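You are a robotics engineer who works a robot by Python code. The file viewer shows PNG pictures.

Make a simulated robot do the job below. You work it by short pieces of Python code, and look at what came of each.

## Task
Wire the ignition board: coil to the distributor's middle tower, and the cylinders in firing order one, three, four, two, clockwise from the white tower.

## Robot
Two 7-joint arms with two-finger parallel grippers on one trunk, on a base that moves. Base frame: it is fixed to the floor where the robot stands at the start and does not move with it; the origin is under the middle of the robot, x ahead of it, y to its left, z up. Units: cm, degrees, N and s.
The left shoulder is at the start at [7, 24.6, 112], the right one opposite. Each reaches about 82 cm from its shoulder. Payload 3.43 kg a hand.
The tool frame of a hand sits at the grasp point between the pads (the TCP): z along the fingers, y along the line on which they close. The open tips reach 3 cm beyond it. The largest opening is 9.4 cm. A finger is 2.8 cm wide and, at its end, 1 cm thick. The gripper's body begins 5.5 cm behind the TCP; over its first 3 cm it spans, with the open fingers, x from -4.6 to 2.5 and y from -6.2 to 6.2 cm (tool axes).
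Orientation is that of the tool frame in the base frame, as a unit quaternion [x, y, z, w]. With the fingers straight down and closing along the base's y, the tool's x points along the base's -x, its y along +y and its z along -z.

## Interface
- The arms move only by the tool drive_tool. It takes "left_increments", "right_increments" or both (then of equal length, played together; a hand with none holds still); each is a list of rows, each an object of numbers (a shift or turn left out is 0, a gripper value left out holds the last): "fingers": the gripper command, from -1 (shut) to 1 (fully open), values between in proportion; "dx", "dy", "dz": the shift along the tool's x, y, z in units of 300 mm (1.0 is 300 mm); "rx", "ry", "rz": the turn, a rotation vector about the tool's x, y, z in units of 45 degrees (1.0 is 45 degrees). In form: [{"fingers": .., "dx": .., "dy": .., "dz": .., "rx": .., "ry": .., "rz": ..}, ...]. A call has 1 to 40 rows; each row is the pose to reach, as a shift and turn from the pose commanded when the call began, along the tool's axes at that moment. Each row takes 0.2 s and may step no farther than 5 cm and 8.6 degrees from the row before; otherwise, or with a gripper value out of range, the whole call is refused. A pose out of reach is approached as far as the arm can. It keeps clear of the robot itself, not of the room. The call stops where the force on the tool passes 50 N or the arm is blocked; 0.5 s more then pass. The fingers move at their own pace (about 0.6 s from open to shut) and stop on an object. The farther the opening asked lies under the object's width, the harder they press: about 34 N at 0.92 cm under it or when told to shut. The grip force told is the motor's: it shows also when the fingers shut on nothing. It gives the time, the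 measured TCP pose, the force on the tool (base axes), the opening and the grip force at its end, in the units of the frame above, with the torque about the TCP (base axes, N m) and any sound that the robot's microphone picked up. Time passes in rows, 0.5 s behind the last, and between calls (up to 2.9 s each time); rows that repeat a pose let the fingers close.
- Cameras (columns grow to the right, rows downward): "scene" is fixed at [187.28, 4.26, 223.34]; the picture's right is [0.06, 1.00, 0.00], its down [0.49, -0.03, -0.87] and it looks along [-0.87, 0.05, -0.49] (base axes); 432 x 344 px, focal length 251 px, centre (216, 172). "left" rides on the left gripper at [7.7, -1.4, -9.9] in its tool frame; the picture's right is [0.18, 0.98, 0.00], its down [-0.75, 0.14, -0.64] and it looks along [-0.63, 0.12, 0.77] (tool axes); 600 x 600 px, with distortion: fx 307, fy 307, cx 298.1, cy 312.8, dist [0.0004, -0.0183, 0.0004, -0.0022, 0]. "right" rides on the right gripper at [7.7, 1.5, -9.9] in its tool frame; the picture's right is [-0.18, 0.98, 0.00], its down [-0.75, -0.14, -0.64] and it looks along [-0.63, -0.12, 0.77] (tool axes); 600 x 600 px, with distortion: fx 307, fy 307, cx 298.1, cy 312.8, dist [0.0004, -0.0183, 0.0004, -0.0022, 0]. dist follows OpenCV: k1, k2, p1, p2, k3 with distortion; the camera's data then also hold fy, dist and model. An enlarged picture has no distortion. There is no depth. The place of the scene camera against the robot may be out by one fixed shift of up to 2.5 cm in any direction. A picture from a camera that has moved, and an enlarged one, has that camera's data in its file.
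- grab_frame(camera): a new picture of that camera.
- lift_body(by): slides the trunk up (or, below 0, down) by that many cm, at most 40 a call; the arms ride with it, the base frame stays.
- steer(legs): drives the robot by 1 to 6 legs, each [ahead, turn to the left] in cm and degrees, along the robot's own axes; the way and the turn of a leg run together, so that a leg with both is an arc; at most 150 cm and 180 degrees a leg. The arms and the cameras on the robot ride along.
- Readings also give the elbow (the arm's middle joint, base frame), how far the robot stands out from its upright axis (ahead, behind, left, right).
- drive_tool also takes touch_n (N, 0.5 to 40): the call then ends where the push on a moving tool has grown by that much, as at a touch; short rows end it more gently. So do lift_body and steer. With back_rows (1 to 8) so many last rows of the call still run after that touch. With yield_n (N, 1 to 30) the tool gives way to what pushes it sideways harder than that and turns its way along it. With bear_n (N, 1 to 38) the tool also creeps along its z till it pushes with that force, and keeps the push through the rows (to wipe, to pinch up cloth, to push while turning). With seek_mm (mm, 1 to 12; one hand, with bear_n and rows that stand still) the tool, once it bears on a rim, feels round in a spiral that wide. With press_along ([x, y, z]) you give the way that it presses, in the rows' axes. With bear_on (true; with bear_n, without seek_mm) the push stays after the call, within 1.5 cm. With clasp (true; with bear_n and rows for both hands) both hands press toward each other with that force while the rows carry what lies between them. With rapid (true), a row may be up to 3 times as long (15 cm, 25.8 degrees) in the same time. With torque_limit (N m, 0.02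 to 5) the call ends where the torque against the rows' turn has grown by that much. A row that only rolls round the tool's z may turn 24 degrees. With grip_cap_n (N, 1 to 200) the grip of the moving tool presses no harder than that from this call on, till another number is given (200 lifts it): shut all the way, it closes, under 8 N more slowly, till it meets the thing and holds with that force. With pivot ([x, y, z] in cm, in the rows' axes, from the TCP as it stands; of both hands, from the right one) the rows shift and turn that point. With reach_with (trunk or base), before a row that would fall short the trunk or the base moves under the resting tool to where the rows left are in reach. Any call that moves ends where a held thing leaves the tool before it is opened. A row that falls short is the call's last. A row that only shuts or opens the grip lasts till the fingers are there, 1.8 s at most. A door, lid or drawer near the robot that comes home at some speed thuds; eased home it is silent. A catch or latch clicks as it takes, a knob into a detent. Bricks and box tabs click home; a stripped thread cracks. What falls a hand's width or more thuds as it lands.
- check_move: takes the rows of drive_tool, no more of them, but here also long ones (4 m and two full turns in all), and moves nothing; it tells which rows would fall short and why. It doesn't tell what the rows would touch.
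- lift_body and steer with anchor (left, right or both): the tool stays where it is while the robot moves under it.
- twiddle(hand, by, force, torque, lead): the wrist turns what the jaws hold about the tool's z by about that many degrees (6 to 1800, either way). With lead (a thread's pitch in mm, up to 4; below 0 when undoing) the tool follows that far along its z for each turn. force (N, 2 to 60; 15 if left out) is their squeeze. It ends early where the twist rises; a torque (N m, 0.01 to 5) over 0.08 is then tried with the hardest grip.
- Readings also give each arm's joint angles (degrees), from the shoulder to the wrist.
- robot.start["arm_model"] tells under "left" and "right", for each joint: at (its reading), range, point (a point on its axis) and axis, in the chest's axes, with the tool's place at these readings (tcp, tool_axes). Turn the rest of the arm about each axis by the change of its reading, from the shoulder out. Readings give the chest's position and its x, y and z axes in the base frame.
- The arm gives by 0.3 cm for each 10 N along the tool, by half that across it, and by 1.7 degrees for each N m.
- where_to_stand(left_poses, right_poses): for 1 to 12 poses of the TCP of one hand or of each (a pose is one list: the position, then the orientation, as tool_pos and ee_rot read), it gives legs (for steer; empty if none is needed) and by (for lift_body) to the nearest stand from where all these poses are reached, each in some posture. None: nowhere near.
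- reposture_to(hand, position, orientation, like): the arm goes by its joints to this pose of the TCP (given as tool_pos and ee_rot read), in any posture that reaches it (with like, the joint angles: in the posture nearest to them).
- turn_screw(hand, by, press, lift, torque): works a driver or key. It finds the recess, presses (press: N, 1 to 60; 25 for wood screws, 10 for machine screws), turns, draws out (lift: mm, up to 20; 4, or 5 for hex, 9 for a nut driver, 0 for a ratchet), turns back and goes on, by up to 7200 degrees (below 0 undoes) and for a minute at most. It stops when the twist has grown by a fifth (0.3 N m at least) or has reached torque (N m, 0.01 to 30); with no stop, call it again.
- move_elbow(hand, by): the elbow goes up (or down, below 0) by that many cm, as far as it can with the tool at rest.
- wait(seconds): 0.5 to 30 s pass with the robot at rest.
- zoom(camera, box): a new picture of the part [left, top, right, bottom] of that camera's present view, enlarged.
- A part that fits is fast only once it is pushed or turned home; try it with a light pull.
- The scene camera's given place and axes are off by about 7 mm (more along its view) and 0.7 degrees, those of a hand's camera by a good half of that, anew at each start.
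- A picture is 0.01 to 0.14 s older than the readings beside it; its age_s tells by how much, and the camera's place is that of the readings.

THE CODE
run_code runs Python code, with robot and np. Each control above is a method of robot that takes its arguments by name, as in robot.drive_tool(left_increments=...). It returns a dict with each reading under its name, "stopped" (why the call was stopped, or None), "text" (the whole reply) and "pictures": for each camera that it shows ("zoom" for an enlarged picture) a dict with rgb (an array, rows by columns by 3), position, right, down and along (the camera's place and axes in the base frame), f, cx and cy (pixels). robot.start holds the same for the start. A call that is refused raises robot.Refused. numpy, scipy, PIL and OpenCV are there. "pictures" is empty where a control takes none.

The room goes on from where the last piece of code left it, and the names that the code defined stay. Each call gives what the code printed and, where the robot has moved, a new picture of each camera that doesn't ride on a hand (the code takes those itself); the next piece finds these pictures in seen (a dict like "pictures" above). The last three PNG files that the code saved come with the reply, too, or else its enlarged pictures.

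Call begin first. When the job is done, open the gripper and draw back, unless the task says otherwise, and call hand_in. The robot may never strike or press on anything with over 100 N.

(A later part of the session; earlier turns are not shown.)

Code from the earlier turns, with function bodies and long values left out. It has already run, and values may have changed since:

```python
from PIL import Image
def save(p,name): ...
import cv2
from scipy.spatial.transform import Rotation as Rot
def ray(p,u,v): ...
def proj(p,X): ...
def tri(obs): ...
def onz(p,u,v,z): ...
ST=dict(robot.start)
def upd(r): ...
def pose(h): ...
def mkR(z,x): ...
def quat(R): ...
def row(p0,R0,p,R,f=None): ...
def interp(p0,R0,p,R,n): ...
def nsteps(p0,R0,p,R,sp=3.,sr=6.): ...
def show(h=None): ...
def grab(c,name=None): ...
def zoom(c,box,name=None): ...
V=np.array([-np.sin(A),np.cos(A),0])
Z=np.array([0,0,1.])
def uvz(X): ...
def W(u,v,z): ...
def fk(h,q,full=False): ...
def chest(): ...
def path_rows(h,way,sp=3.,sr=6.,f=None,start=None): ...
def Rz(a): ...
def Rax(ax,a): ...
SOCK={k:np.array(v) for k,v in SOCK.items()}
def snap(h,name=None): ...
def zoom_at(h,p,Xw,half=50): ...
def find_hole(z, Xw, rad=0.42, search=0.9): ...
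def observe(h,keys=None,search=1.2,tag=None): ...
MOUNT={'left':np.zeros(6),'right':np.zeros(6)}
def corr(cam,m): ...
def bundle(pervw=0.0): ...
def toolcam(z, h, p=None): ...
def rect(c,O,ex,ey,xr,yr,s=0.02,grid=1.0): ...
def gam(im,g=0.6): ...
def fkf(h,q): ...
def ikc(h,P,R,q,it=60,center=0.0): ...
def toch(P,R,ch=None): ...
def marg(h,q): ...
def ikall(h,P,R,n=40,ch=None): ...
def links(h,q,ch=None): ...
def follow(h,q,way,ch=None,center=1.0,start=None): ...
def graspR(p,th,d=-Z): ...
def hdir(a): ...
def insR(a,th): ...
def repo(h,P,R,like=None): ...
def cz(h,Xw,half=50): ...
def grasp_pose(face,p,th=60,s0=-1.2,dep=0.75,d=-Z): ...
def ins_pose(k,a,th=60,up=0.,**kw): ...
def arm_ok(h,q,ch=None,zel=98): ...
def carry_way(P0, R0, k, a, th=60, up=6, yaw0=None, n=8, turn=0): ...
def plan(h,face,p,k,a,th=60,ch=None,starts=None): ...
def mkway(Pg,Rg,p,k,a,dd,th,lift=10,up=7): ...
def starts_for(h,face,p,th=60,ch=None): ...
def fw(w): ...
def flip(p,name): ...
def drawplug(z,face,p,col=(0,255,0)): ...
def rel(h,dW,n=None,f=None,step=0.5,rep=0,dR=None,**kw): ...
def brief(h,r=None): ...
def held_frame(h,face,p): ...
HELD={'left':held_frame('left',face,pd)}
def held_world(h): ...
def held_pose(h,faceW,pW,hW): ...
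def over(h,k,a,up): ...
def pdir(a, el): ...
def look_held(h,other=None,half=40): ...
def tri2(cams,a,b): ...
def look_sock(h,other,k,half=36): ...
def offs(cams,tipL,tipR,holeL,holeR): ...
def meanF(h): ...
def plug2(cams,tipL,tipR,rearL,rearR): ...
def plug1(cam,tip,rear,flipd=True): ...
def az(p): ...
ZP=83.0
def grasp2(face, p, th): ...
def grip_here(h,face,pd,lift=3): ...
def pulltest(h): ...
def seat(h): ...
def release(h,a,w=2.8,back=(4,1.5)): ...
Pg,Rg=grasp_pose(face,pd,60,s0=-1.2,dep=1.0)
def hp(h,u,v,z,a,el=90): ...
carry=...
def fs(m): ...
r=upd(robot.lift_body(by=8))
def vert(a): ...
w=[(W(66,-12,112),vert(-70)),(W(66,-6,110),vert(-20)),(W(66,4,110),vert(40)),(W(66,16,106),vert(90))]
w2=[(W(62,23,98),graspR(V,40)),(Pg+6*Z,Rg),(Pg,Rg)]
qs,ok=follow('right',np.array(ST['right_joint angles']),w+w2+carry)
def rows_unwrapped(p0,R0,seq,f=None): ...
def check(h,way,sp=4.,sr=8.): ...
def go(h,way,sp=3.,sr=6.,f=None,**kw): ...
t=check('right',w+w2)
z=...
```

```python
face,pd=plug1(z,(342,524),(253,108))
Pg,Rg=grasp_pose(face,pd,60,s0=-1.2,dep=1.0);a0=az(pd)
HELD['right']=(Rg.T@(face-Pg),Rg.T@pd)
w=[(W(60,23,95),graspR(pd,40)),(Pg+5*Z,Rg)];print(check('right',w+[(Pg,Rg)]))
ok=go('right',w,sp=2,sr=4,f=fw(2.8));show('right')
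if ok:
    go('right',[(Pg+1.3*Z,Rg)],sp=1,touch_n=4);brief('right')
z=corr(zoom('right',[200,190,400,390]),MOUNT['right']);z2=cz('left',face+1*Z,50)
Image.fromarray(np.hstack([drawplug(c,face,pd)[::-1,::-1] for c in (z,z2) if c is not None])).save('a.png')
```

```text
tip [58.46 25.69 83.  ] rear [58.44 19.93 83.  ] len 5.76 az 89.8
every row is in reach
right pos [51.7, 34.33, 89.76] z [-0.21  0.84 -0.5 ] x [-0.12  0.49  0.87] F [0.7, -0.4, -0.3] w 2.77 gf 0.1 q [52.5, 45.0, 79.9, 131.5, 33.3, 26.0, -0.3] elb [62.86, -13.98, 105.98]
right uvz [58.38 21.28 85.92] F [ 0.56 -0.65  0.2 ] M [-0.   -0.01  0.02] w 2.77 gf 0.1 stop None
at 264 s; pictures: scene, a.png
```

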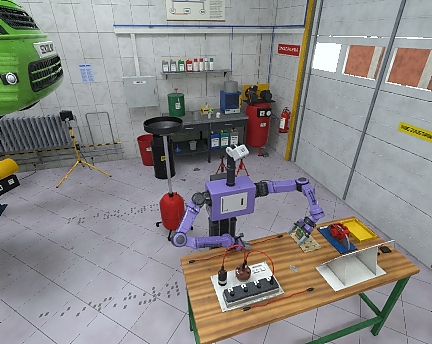

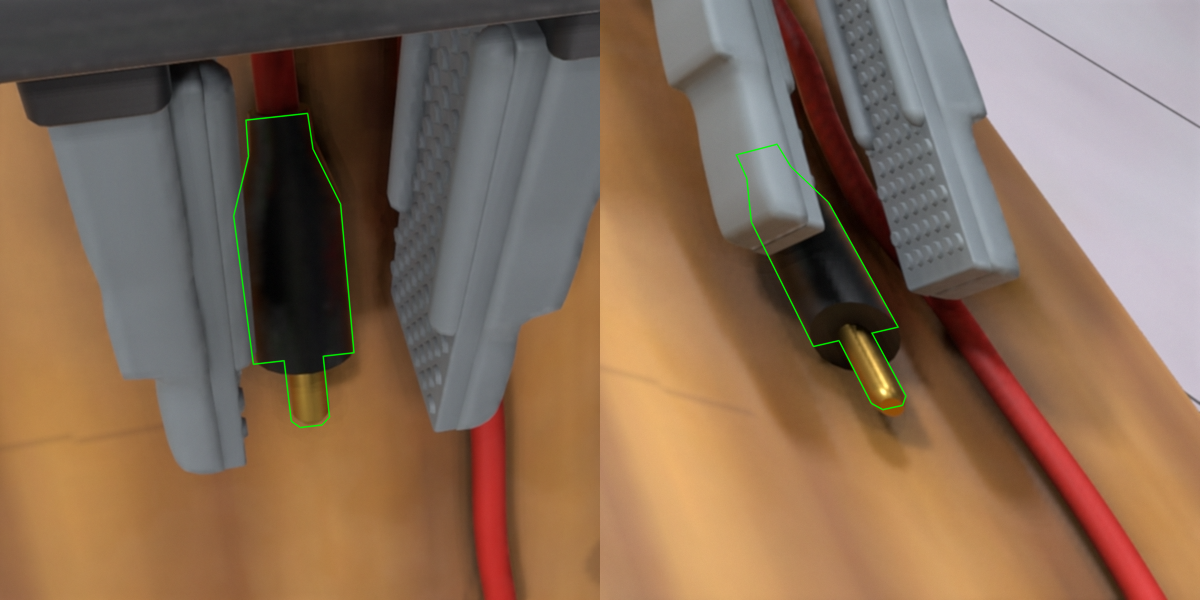

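```python
grip_here('right',face,pd,lift=3)
if 1.4<ST['right_grip_width']<1.8:
    c1_=[hp('right',61,20,93,-90,30),hp('right',64,8,102,-90,75),hp('right',67,-2,108,-90)]
    print(check('right',c1_+[hp('right',68,-7,114,-90),hp('right',78,-9,115,-90)]))
    go('right',c1_,sp=1.2,sr=3.5);show('right')
zoom('scene',[165,190,295,294],'c.png');cams=look_held('right','left',50)
```

```text
right uvz [58.38 21.32 84.6 ] F [1.04 0.88 1.5 ] M [ 0.03 -0.04  0.01] w 2.77 gf 0.0 stop stopped in row 16 (right hand): the force on the tool changed by as much as was asked; the commanded pose now lies on the row's line, as far along as the tool got
right uvz [58.44 21.36 84.72] F [ 0.59 -0.55 -0.1 ] M [ 0.02 -0.   -0.01] w 1.64 gf 34.0 stop None
(array([0.06, 0.  , 3.41]), array([0.5 , 0.  , 0.86]))
right uvz [58.5  21.21 87.99] F [-0.49  0.12 -0.5 ] M [-0.   -0.01  0.01] w 1.64 gf 34.0 stop None
   > right joints allow a turn about the tool's z of: [250.0, -310.0]
every row is in reach
right pos [65.12, 15.4, 110.9] z [ 0.11 -0.49 -0.87] x [-0.2   0.84 -0.5 ] F [0.6, 0.7, -1.4] w 1.64 gf 33.7 q [131.1, 31.6, 66.7, 126.0, 71.0, 126.6, -51.8] elb [63.91, -7.79, 136.13]
at 279 s; pictures: scene, c.png, a.png
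```

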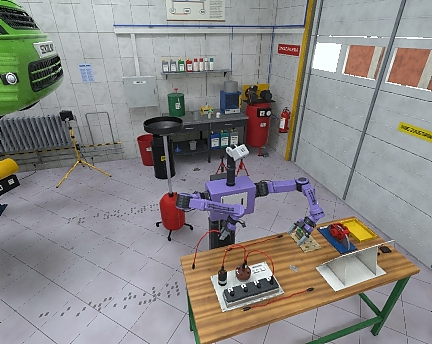

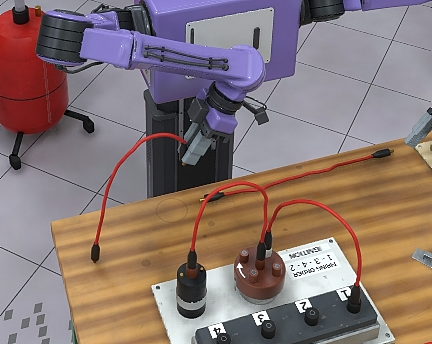

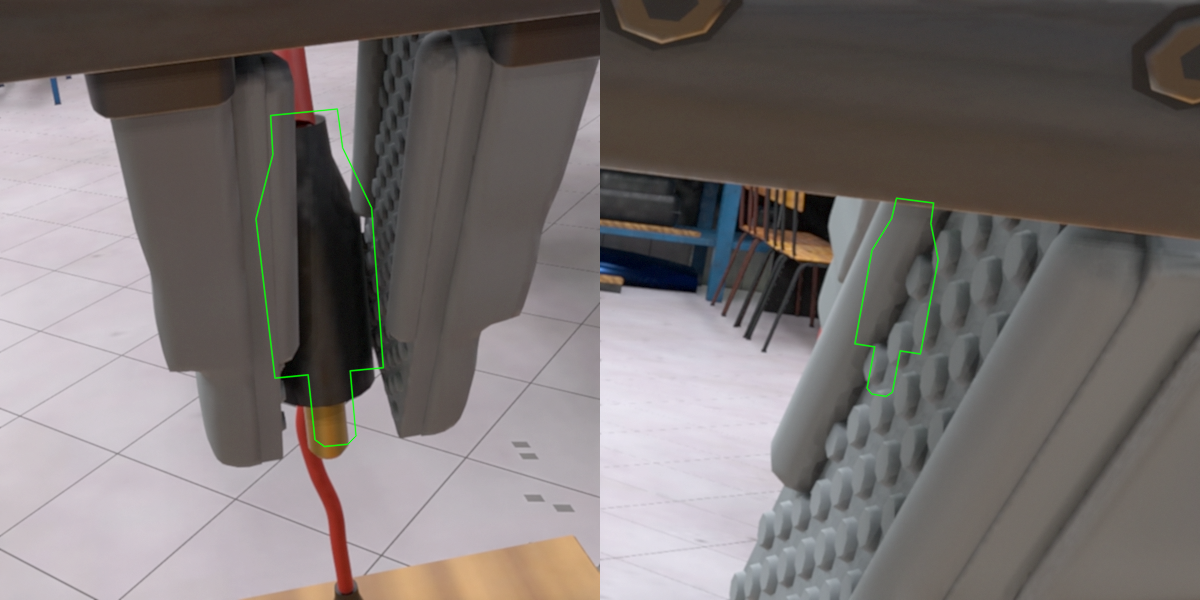

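```python
go('right',[hp('right',68,-6,113,-90)],sp=1.2);show('right')
r=upd(robot.lift_body(by=3));print(r['stopped'])
r=upd(robot.steer(legs=[[7,0]]));print(r['stopped'],uvz(ST['chest position']),ST['robot x, y, heading']);show()
print(uvz(held_world('right')[0]))
c2_=[hp('right',80,-7,116,-90),hp('right',89,-6,115,-90)]
c3_=[hp('right',89,-4,107,-100),hp('right',89,-1,104,-140),hp('right',88,5,101,-180),over('right','t3',180,6),over('right','t3',180,0)]
print(check('right',c2_+c3_))
qs,ok=follow('right',np.array(ST['right_joint angles']),c2_+c3_);print(ok,qs[-1].round(0),uvz(links('right',qs[-1])[[3,5]]))
zoom('scene',[165,190,295,294],'c.png')
```

```text
right pos [67.12, 11.99, 115.98] z [ 0.12 -0.49 -0.86] x [-0.2   0.84 -0.5 ] F [-0.1, -0.5, -0.8] w 1.64 gf 33.9 q [142.7, 37.3, 62.1, 125.1, 70.8, 132.2, -65.7] elb [60.49, -11.24, 138.78]
None
None [ 40.04  14.85 122.93] [34.73, 24.05, 14.3]
left pos [77.54, 62.32, 114.88] z [ 0.18 -0.62 -0.77] x [-0.2   0.74 -0.64] F [0.2, 0.4, 0.2] w 9.4 gf 0.0 q [123.9, 69.4, 59.6, 97.4, -16.5, -87.0, -43.5] elb [40.54, 77.71, 128.78]
right pos [74.04, 13.9, 118.9] z [ 0.12 -0.49 -0.86] x [-0.21  0.84 -0.51] F [0.1, 0.3, -0.8] w 1.64 gf 33.9 q [142.6, 37.4, 62.3, 125.1, 70.4, 132.7, -66.5] elb [67.1, -9.41, 141.71]
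[ 75.22  -5.7  115.92]
every row is in reach
True [ 87.  16.  74.  76.  83. 108.  21.] [[ 75.71 -14.92 120.63]
 [ 94.25  11.31 110.85]]
at 284 s; pictures: scene, c.png
```

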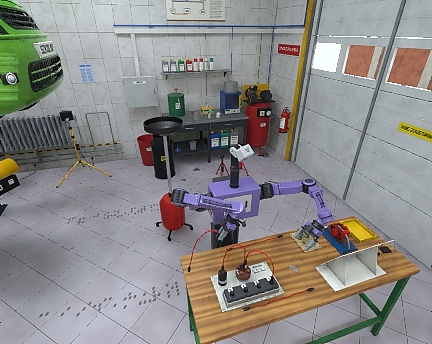

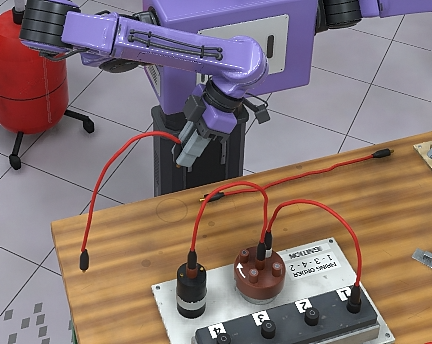

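```python
w=[(W(84,38,104),insR(-90,45))];print(check('left',w));go('left',w,sp=2)
go('right',c2_,sp=1.2);show()
zs=corr(zoom('scene',[165,205,295,309],'c.png'),MOUNT['scene']);flip(snap('left'),'b.png');pr=corr(snap('right'),MOUNT['right']);flip(pr,'a.png')
```

```text
every row is in reach
left pos [72.6, 56.78, 104.05] z [ 0.17 -0.68 -0.71] x [-0.17  0.69 -0.7 ] F [0.0, 0.0, 0.2] w 9.4 gf 0.1 q [115.2, 77.1, 53.5, 113.4, -27.4, -66.8, -55.8] elb [37.92, 78.54, 125.18]
right pos [87.59, 16.72, 117.87] z [ 0.12 -0.49 -0.86] x [-0.2   0.84 -0.51] F [-0.7, -2.2, -0.1] w 1.64 gf 34.4 q [134.2, 25.7, 54.8, 97.0, 66.3, 125.7, -79.8] elb [70.6, -3.51, 140.9]
at 292 s; pictures: scene, c.png, b.png, a.png
```

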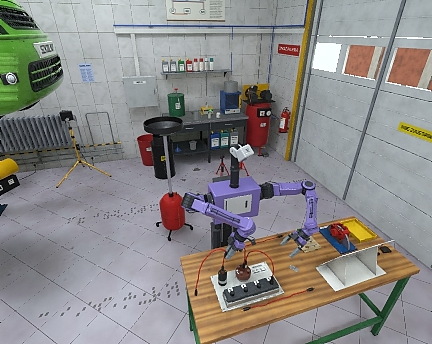

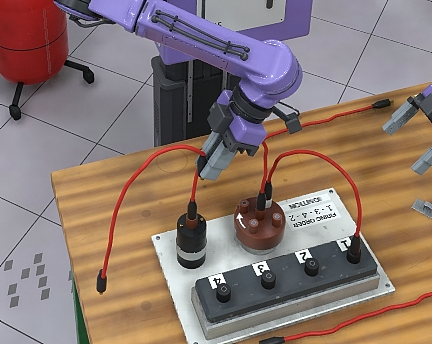

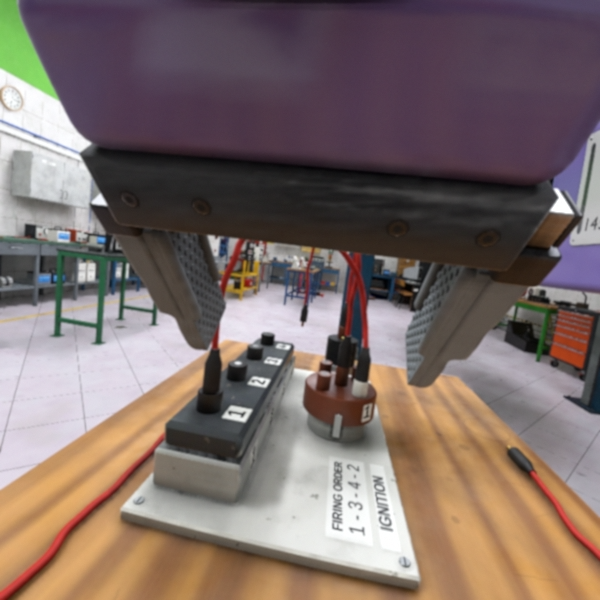

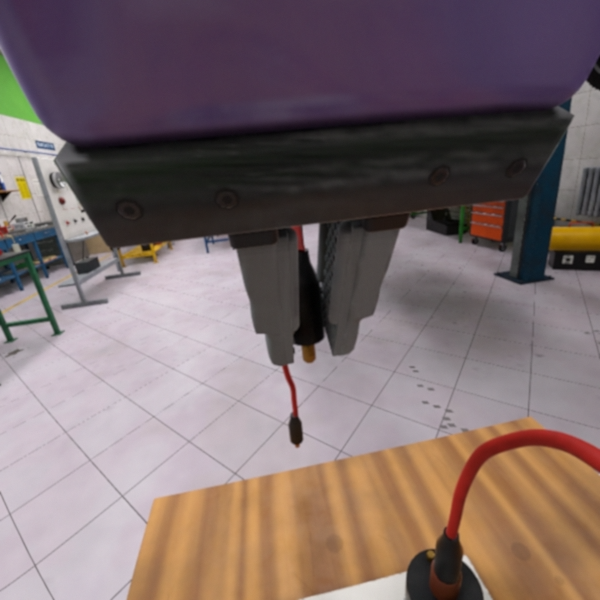

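```python
ft,e=tri([(zs,101,293),(pr,599-297,599-446)]);print(uvz(ft),e,uvz(held_world('right')[0]))
w=[hp('right',90,-3,106,-100),hp('right',90,0,100,-115)]
print(check('right',w));go('right',w,sp=1,sr=3);show('right')
zs=corr(zoom('scene',[175,225,285,313],'c.png'),MOUNT['scene']);flip(snap('left'),'b.png');pr=corr(snap('right'),MOUNT['right']);flip(pr,'a.png')
```

```text
[ 89.07 -23.74  90.5 ] [0.96, 0.96] [ 89.07  -6.18 114.9 ]
every row is in reach
right pos [87.56, 23.09, 103.22] z [-0.11 -0.49 -0.87] x [ 0.17  0.85 -0.5 ] F [0.1, 0.0, -0.1] w 1.64 gf 33.6 q [108.9, 13.9, 58.1, 79.2, 68.5, 121.8, -50.6] elb [75.73, 3.7, 131.03]
at 298 s; pictures: scene, c.png, b.png, a.png
```

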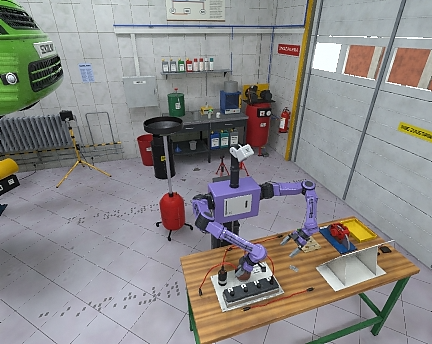

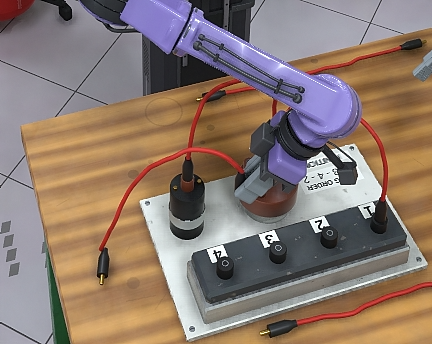

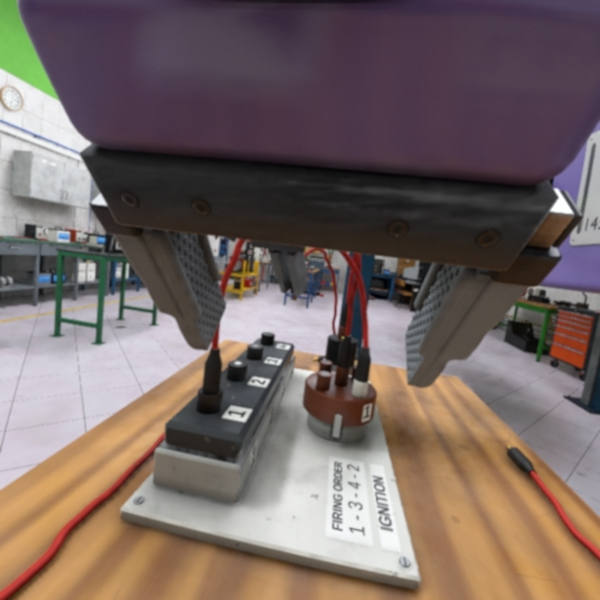

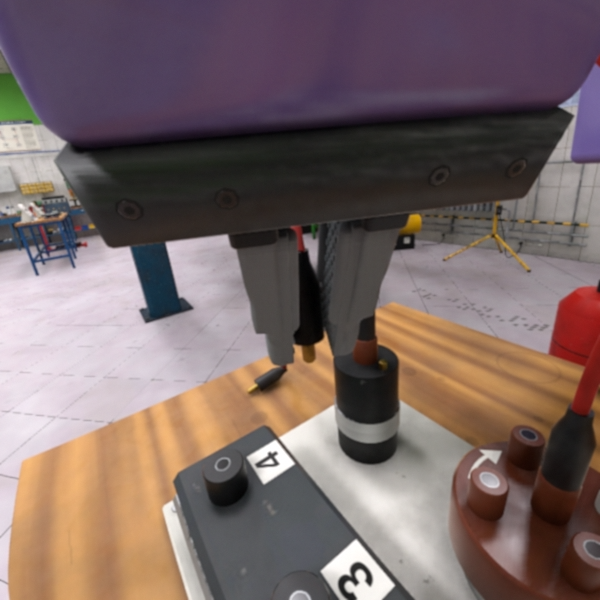

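```python
w=[hp('right',89,2,99,-150),hp('right',87,7,97,-180),over('right','t3',180,3.2)]
print(check('right',w));go('right',w,sp=1,sr=3,touch_n=6);show('right')
zs=corr(zoom('scene',[175,225,285,313],'c.png'),MOUNT['scene']);flip(snap('left'),'b.png');cams=look_held('right','left',40)
```

```text
every row is in reach
right pos [79.71, 31.04, 97.51] z [-0.49 -0.12 -0.87] x [ 0.84  0.2  -0.5 ] F [-1.0, 0.0, 0.1] w 1.64 gf 34.3 q [87.4, 17.3, 78.9, 77.1, 77.9, 114.8, 20.3] elb [76.95, 2.66, 121.08]
at 306 s; pictures: scene, c.png, b.png, a.png
```

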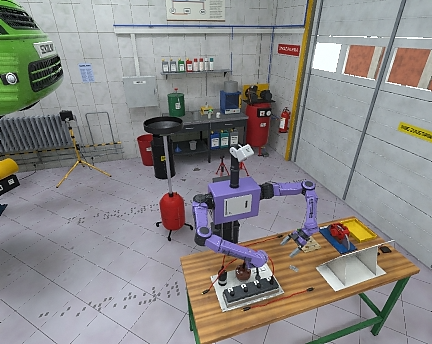

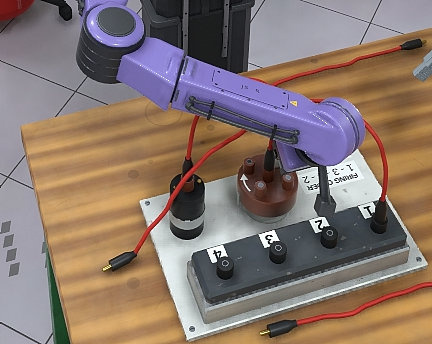

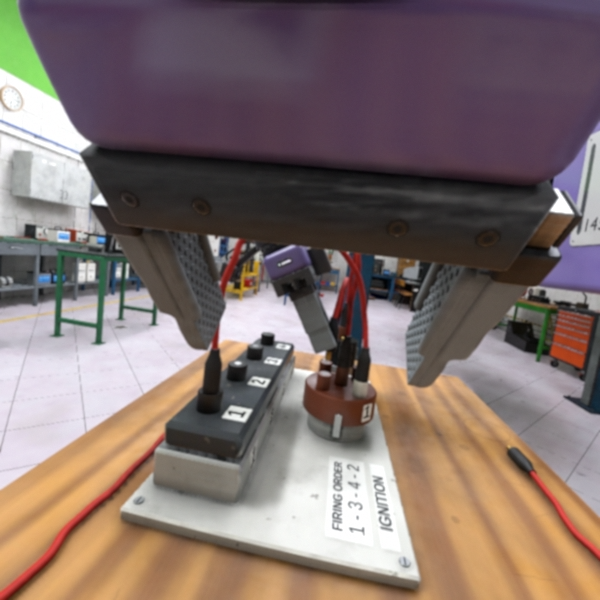

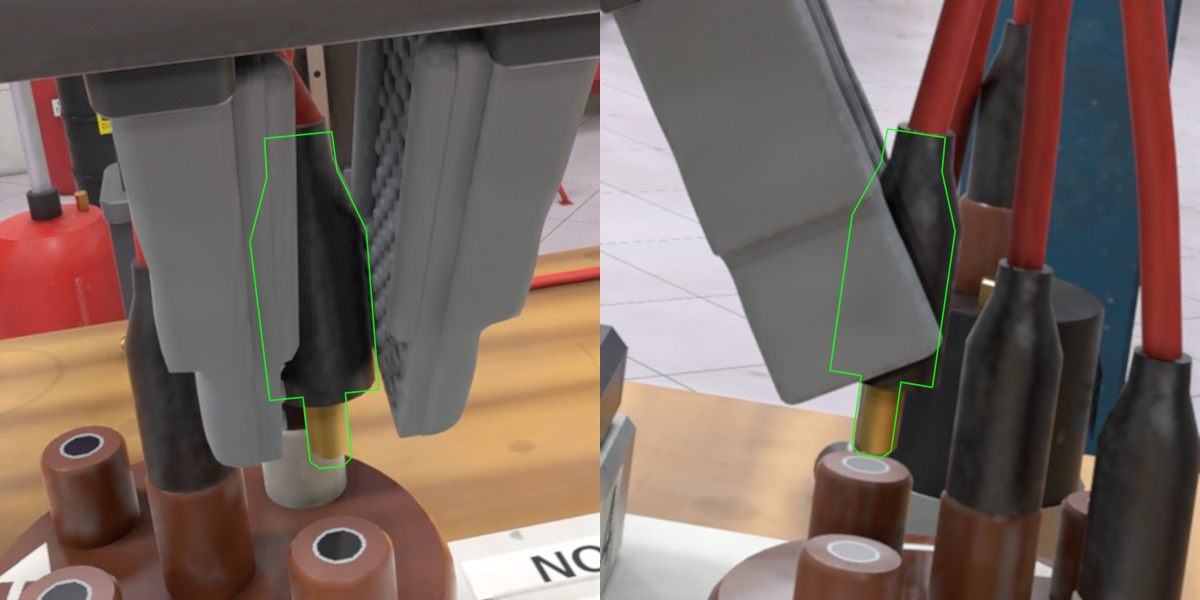

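```python
plug2(cams,(327,451),(875,452),(298,127),(925,130))
d=offs(cams,(327,451),(875,452),(338,545),(853,551))
r=upd(robot.move_elbow(hand='right',by=5));show('right')
r=rel('right',[d[0],d[1],d[2]+0.35],step=0.3,rep=2);brief('right',r);show('right')
cams=look_sock('right','left','t3')
```

```text
tip [83.01 11.26 93.27] [0.08, 0.08] rear [82.97 11.32 99.  ] [0.0, 0.0] len 5.73 ax [ 0.01 -0.01 -1.  ]
tip [83.01 11.26 93.27] [0.08, 0.08] hole [83.16 11.26 91.42] [0.07, 0.07] d [ 0.14  0.   -1.84]
right pos [79.69, 31.0, 97.48] z [-0.49 -0.12 -0.86] x [ 0.84  0.2  -0.5 ] F [0.2, 0.3, -0.9] w 1.64 gf 34.2 q [98.1, 13.7, 63.4, 76.9, 97.2, 103.3, 20.7] elb [77.0, 4.32, 125.9]
right uvz [84.85 11.33 96.12] F [ 0.26  0.66 -0.2 ] M [ 0.02 -0.04  0.  ] w 1.64 gf 34.3 stop None
   > right joints allow a turn about the tool's z of: [150.0, -190.0]
right pos [79.75, 31.1, 96.12] z [-0.49 -0.12 -0.86] x [ 0.84  0.2  -0.5 ] F [0.1, 0.7, -0.2] w 1.64 gf 34.3 q [96.4, 13.1, 63.0, 75.6, 96.9, 102.1, 20.6] elb [76.69, 4.69, 124.62]
at 310 s; pictures: scene, a.png
```

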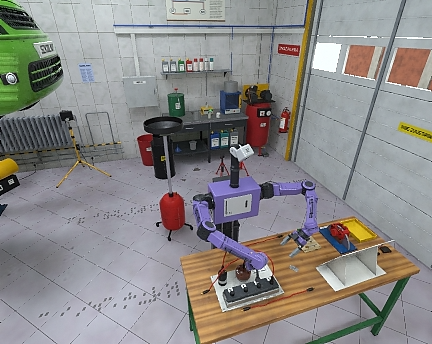

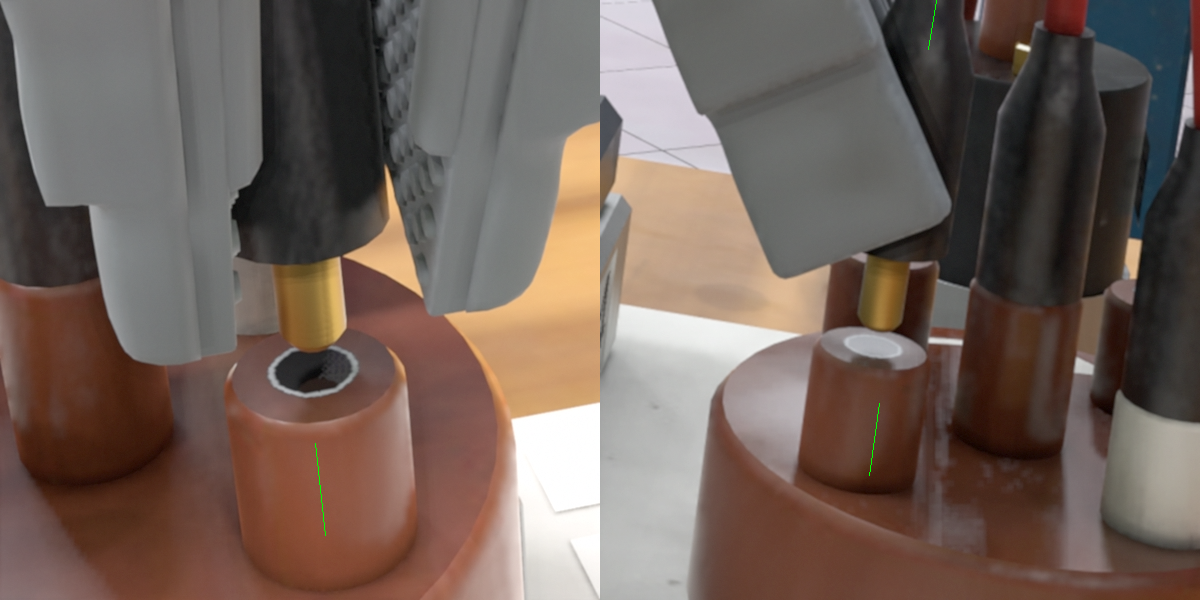

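```python
def enter(h,d):
    r=rel(h,[d[0],d[1],0],n=1,rep=1);z0=pose(h)[0][2]
    r=rel(h,-(1.45-d[2])*Z,n=17,touch_n=6);brief(h,r)
    depth=z0-pose(h)[0][2]+d[2];print('depth',round(depth,2));return depth>0.6
d=offs(cams,(313,341),(880,325),(313,371),(873,346))
if enter('right',d): print(seat('right'))
cams=look_sock('right','left','t3')
```

```text
tip [83.12 11.4  91.79] [0.02, 0.02] hole [83.17 11.37 91.44] [0.05, 0.05] d [ 0.05 -0.03 -0.35]
right uvz [84.88 11.23 94.97] F [-0.24 -0.15  0.2 ] M [0.03 0.05 0.  ] w 1.64 gf 34.5 stop stopped in row 15 (right hand): the force on the tool changed by as much as was asked; the commanded pose now lies on the row's line, as far along as the tool got
   > right joints allow a turn about the tool's z of: [150.0, -190.0]
   > stopped in row 15 (right hand): the force on the tool changed by as much as was asked; the commanded pose now lies on the row's line, as far along as the tool got
depth 0.84
right uvz [85.06 11.35 94.32] F [ 0.5 -3.  18.7] M [-0.13  0.36  0.05] w 1.64 gf 34.5 stop None
   > right joints allow a turn about the tool's z of: [150.0, -190.0]
   > heard: snap
True
at 320 s; pictures: scene, a.png
```

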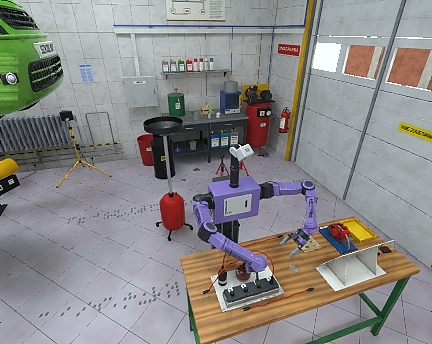

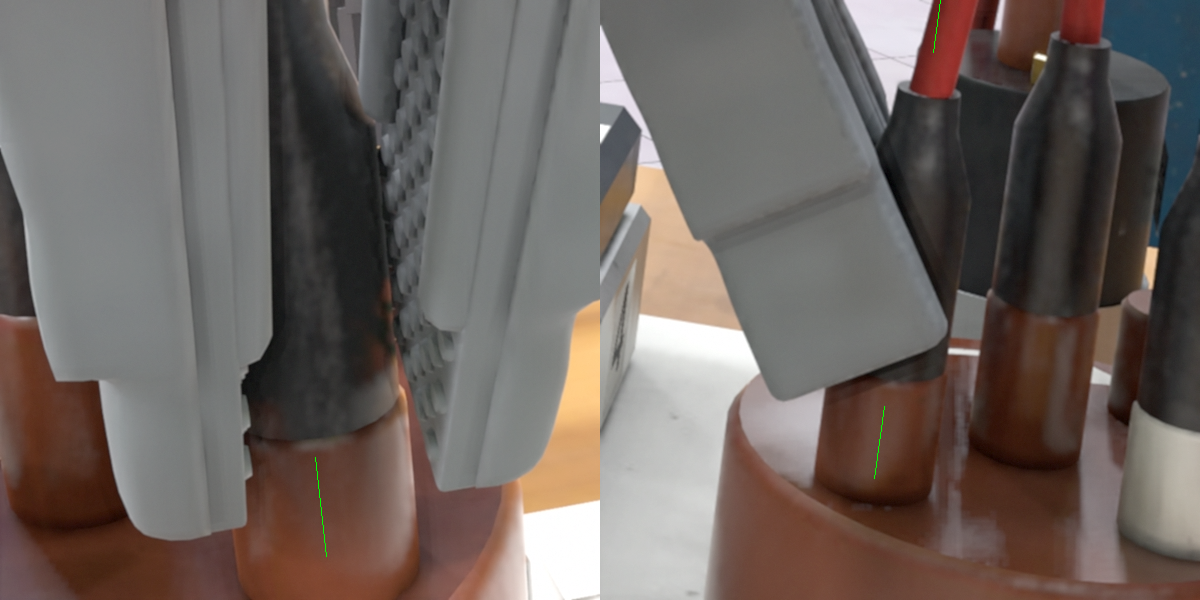

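```python
release('right',180,w=2.7,back=(4,1.5))
w=[(W(92,7,104),insR(175,60))];print(check('right',w));go('right',w,sp=1,touch_n=5);show('right')
zs=corr(zoom('scene',[175,225,285,313],'c.png'),MOUNT['scene']);flip(snap('left'),'b.png');flip(snap('right'),'a.png')
```

```text
pull [ 2.74  0.79 -2.56] rise 0.03
right uvz [84.78 11.39 94.29] F [0.02 0.1  0.3 ] M [ 0.02  0.04 -0.01] w 2.75 gf 0.1 stop None
right uvz [88.32 11.38 97.73] F [-0.17  0.56 -0.2 ] M [ 0.    0.01 -0.01] w 2.75 gf 0.1 stop None
   > right joints allow a turn about the tool's z of: [160.0, -180.0]
every row is in reach
right pos [88.01, 28.46, 104.13] z [-0.5  -0.08 -0.86] x [ 0.85  0.13 -0.51] F [-0.6, 0.3, 0.3] w 2.75 gf 0.0 q [103.3, 12.4, 60.3, 60.3, 97.1, 118.2, 4.3] elb [76.44, 4.61, 128.63]
at 332 s; pictures: scene, c.png, b.png, a.png
```

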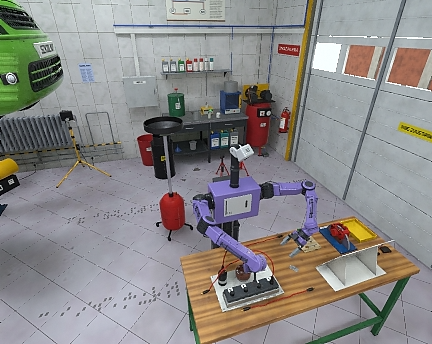

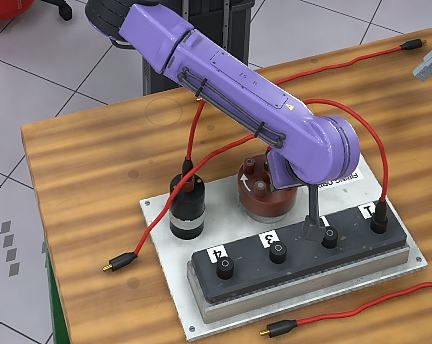

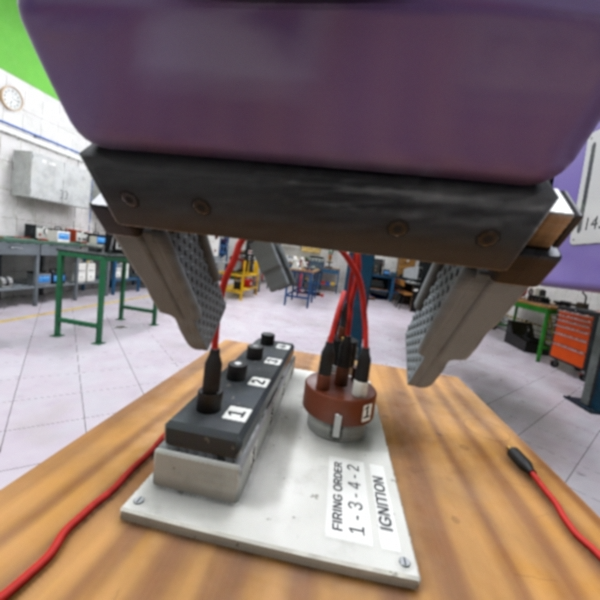

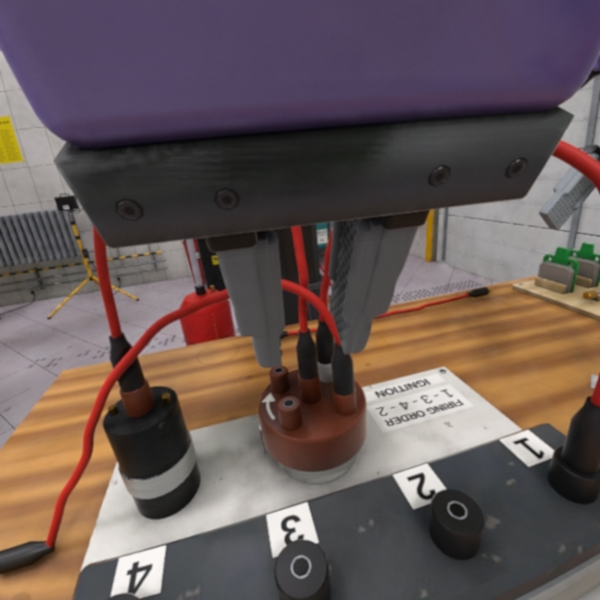

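```python
w=[(W(93,-4,109),insR(140,70)),(W(90,-18,107),vert(-70)),(W(87,-22,100),graspR(hdir(-75),5))];print(check('right',w))
go('right',w,sp=2,f=fw(6));show('right')
p=corr(snap('right','b.png'),MOUNT['right']);c0=onz(zs,122,262,ZP);print(uvz(c0));z=cz('right',c0,45);flip(z,'a.png')
```

```text
every row is in reach
right pos [89.37, -0.78, 99.92] z [ 0.05 -0.08 -1.  ] x [ 0.48 -0.87  0.09] F [0.7, 0.4, -0.1] w 6.02 gf 0.1 q [122.7, 70.5, 45.8, 110.0, 63.7, 90.5, 84.4] elb [64.75, -21.44, 127.74]
[ 83.75 -16.72  83.  ]
at 336 s; pictures: scene, b.png, a.png
```

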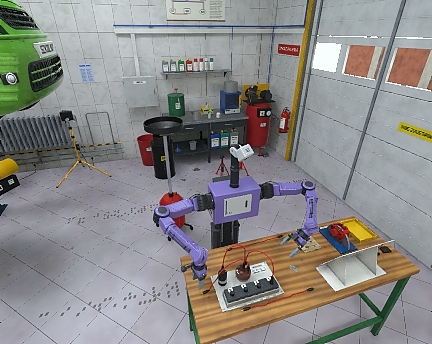

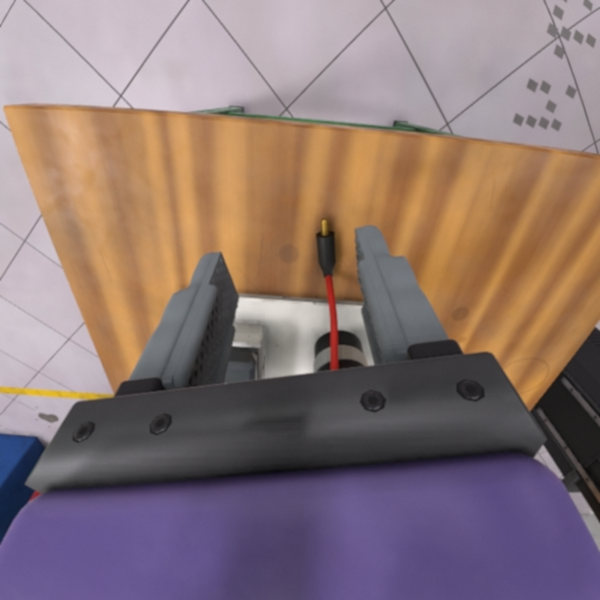

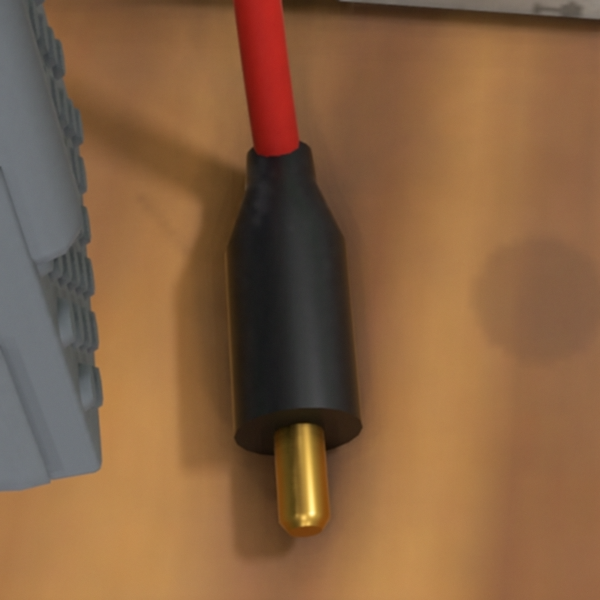

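```python
face,pd=plug1(z,(304,527),(278,154));a0=az(pd);th=15
Pg,Rg=grasp_pose(face,pd,th,s0=-3.0,dep=0.9)
HELD['right']=(Rg.T@(face-Pg),Rg.T@pd);print(HELD['right'],uvz(Pg))
appr=[(Pg+8*Z+pd*3,Rg),(Pg+3*Z+pd*0.7,Rg),(Pg,Rg)]
for a in(95,105,115):
    carry=[(Pg+6*Z,Rg),held_pose('right',W(87,-18,96),*pdir(a0,35)),held_pose('right',W(93,-10,99),*pdir(a+180,90)),over('right','c3',a,6),over('right','c3',a,0)]
    print(a,check('right',appr+carry))
    qs,ok=follow('right',np.array(ST['right_joint angles']),appr+carry);print(ok,qs[-1].round(0),uvz(links('right',qs[-1])[[3,5]]))
ok=go('right',appr[:2],sp=1.5,sr=4,f=fw(3.4))
go('right',[(Pg+1.3*Z,Rg)],sp=1,touch_n=4);brief('right')
z=corr(zoom('right',[200,190,400,390]),MOUNT['right']);Image.fromarray(drawplug(z,face,pd)[::-1,::-1]).save('a.png');zoom('scene',[180,245,250,301],'c.png')
```

```text
tip [ 84.27 -20.01  83.  ] rear [ 83.16 -14.43  83.  ] len 5.69 az -78.7
(array([1.73, 0.  , 2.86]), array([ 0.97, -0.  ,  0.26])) [ 83.54 -16.33  85.31]
95 every row is in reach
True [ 63.  43.  91.  68. 141.  75.  50.] [[ 67.79 -27.42 112.69]
 [ 96.12 -15.86  98.85]]
105 every row is in reach
True [ 68.  35.  84.  55. 137.  92.  39.] [[ 70.62 -23.84 113.34]
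 [ 99.67 -15.23  98.85]]
115 every row is in reach
True [ 71.  23.  77.  36. 130. 114.  24.] [[ 73.06 -18.4  113.31]
 [103.05 -14.    98.85]]
right uvz [ 83.59 -16.24  86.65] F [-0.36 -0.22 -0.3 ] M [-0.02 -0.   -0.02] w 3.45 gf 0.1 stop None
at 340 s; pictures: scene, a.png, c.png
```

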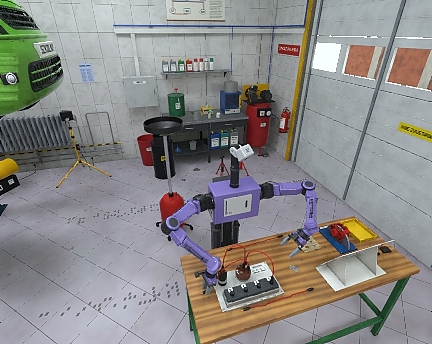

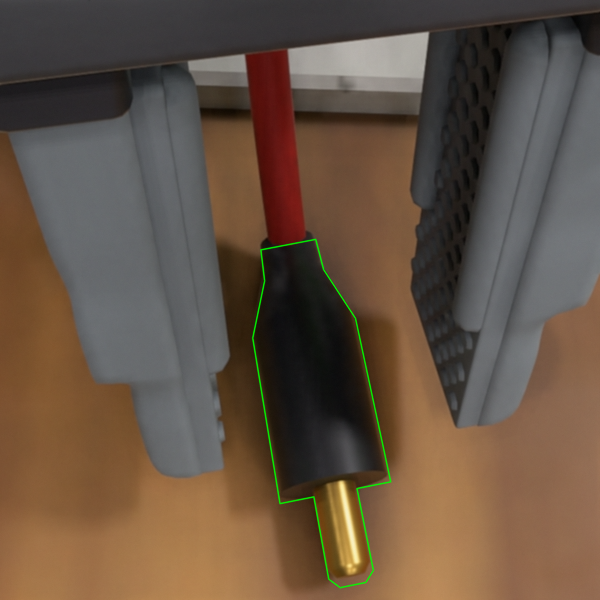

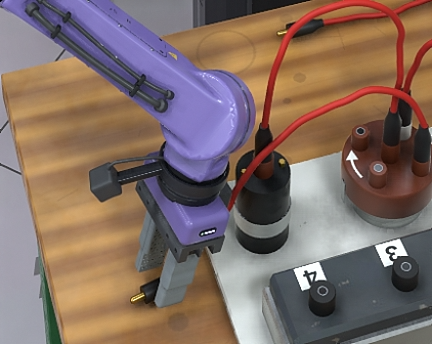

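```python
grip_here('right',face-0.05*pd,pd,lift=1.5)
a=100
if 1.4<ST['right_grip_width']<1.8:
    carry=[held_pose('right',W(86,-19,89),*pdir(a0,10)),held_pose('right',W(88,-17,96),*pdir(a0,40)),held_pose('right',W(93,-9,99),*pdir(a+180,90)),over('right','c3',a,6.5),over('right','c3',a,3.2)]
    print(check('right',carry));go('right',carry,sp=1.2,sr=3.5);show('right')
zoom('scene',[175,225,285,313],'c.png');flip(snap('right'),'b.png')
for w in [[(W(76,32,103),insR(-60,48))],[(W(76,30,103),insR(-55,48))],[(W(100,34,102),insR(-100,45))]]: print(check('left',w))
```

```text
right uvz [ 83.61 -16.16  85.3 ] F [-0.17  0.14  0.5 ] M [ 0.02 -0.    0.  ] w 3.45 gf 0.1 stop stopped in row 17 (right hand): the force on the tool changed by as much as was asked; the commanded pose now lies on the row's line, as far along as the tool got
right uvz [ 83.62 -16.15  85.34] F [-0.24  0.27 -0.3 ] M [ 0.01 -0.01 -0.03] w 1.54 gf 34.5 stop None
(array([1.83, 0.  , 2.87]), array([0.97, 0.  , 0.26]))
right uvz [ 83.57 -16.32  86.76] F [-0.14 -0.58  0.2 ] M [0.02 0.04 0.01] w 1.54 gf 33.7 stop None
   > right joints allow a turn about the tool's z of: [60.0, -300.0]
every row is in reach
right pos [91.36, 24.88, 97.19] z [-0.38  0.89 -0.26] x [ 0.1  -0.24 -0.97] F [1.2, -0.6, -0.3] w 1.54 gf 34.0 q [74.0, 42.0, 79.3, 67.2, 146.4, 80.7, 46.5] elb [73.84, -9.57, 116.01]
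left hand would fall short: row 4 (row 4: joint 4 at its end (1 is at the shoulder); short by 1.1 cm and 3.0 degrees; the last pose is in reach with the trunk moved by -20.0 cm; with reach_with the robot looks for a place from which the rows are in reach)
left hand would fall short: row 5 (row 5: joint 4 at its end (1 is at the shoulder); short by 2.1 cm and 6.0 degrees; the last pose is in reach with the trunk moved by -20.0 cm; with reach_with the robot looks for a place from which the rows are in reach)
every row is in reach
at 357 s; pictures: scene, c.png, b.png
```

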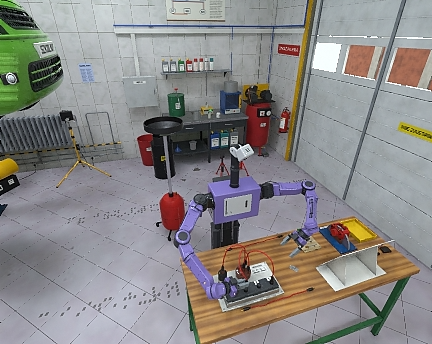

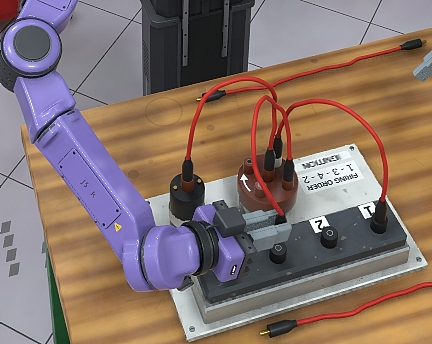

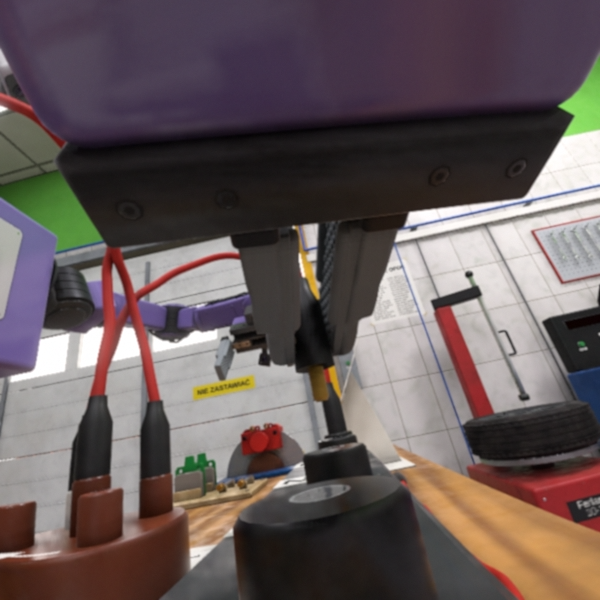

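```python
w=[(W(79,33,103),insR(-62,48))];t=check('left',w);print(t)
if 'every row' in t: go('left',w,sp=2)
def look3(h,other,k):
    cams=look_sock(h,other,k,half=25)
    sc=corr(seen['scene'],MOUNT['scene']);u,v=proj(sc,SOCK[k]+1.5*Z)[0]
    z=corr(zoom('scene',[u-7,v-6,u+8,v+6]),MOUNT['scene']);im=np.asarray(z['rgb']).astype(np.uint8).copy()
    a=proj(z,np.array([SOCK[k]+t*Z for t in(-1.0,-2.2,4.8,6)])).round().astype(int)
    cv2.line(im,tuple(map(int,a[0])),tuple(map(int,a[1])),(0,255,0),1);cv2.line(im,tuple(map(int,a[2])),tuple(map(int,a[3])),(0,255,0),1)
    Image.fromarray(gam(im,0.7)).save('c.png');return cams+[z]
cams=look3('right','left','c3')
```

```text
every row is in reach
at 358 s; pictures: scene, a.png, c.png
```

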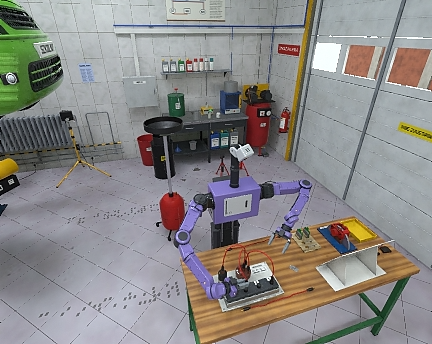

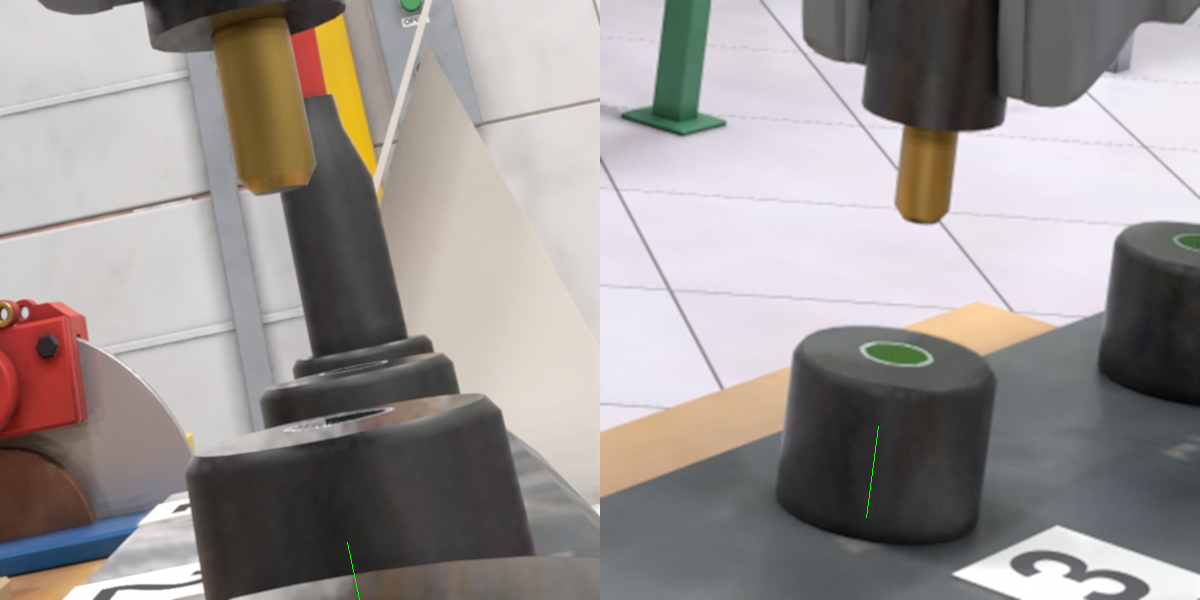

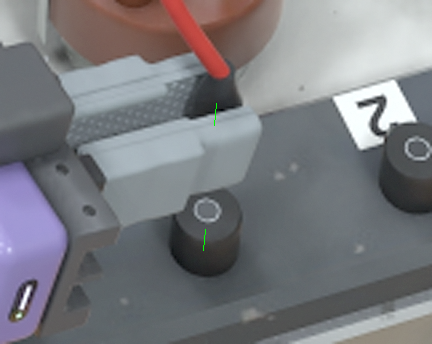

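```python
d=offs(cams,(279,187),(921,216),(339,419),(897,353))
hs=onz(cams[2],207,210,SOCK['c3'][2]);rs=onz(cams[2],219,70,SOCK['c3'][2]-d[2]+5.8);print(uvz(hs),uvz(rs),uvz(hs-rs))
f,p=held_world('right');print(uvz(f+1.4*p),uvz(p),uvz(SOCK['c3']))
```

```text
tip [94.36  4.27 93.2 ] [0.01, 0.01] hole [94.45  4.3  91.4 ] [0.02, 0.02] d [ 0.09  0.03 -1.8 ]
[94.25  4.79 91.54] [94.17  4.81 99.13] [ 0.08 -0.01 -7.6 ]
[94.25  4.8  93.27] [-0. -0. -1.] [94.31  4.74 91.54]
at 358 s; pictures: none, as the robot has not moved
```

```python
r=rel('right',W(0.085,0.0,-1.5),n=8,touch_n=4);brief('right',r)
cams=look3('right','left','c3')
```

```text
right uvz [94.87  2.36 95.85] F [ 0.27 -0.58  0.2 ] M [-0.05 -0.02 -0.01] w 1.54 gf 34.2 stop None
   > right joints allow a turn about the tool's z of: [130.0, -230.0]
at 360 s; pictures: scene, a.png, c.png
```

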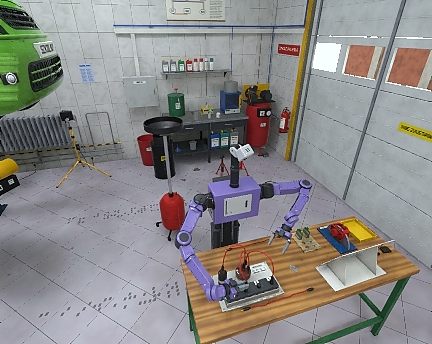

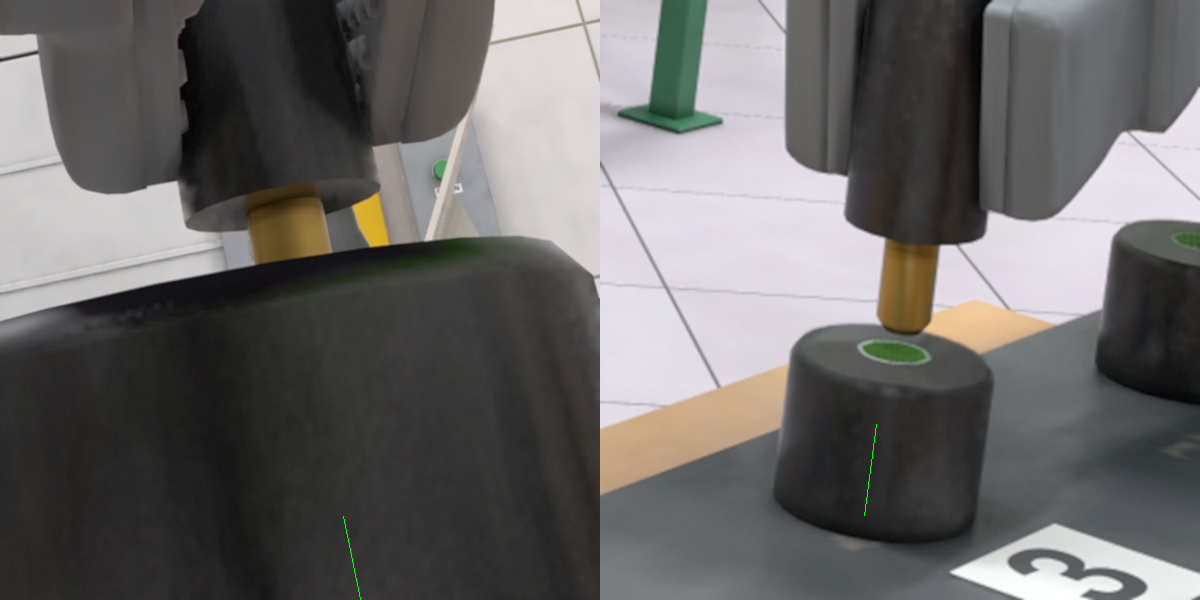

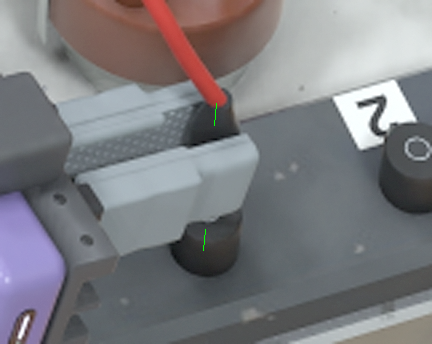

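```python
if enter('right',W(0.05,0.07,-0.35)): print(seat('right'))
cams=look3('right','left','c3')
```

```text
right uvz [94.95  2.46 94.68] F [-0.9 -0.3  0. ] M [-0.    0.02 -0.01] w 1.54 gf 33.8 stop stopped in row 15 (right hand): the force on the tool changed by as much as was asked; the commanded pose now lies on the row's line, as far along as the tool got
   > right joints allow a turn about the tool's z of: [130.0, -220.0]
   > stopped in row 15 (right hand): the force on the tool changed by as much as was asked; the commanded pose now lies on the row's line, as far along as the tool got
depth 0.79
right uvz [94.85  2.35 93.94] F [-1.39 -3.16 15.4 ] M [0.32 0.06 0.04] w 1.54 gf 34.3 stop None
   > right joints allow a turn about the tool's z of: [140.0, -220.0]
   > heard: snap
True
at 368 s; pictures: scene, a.png, c.png
```

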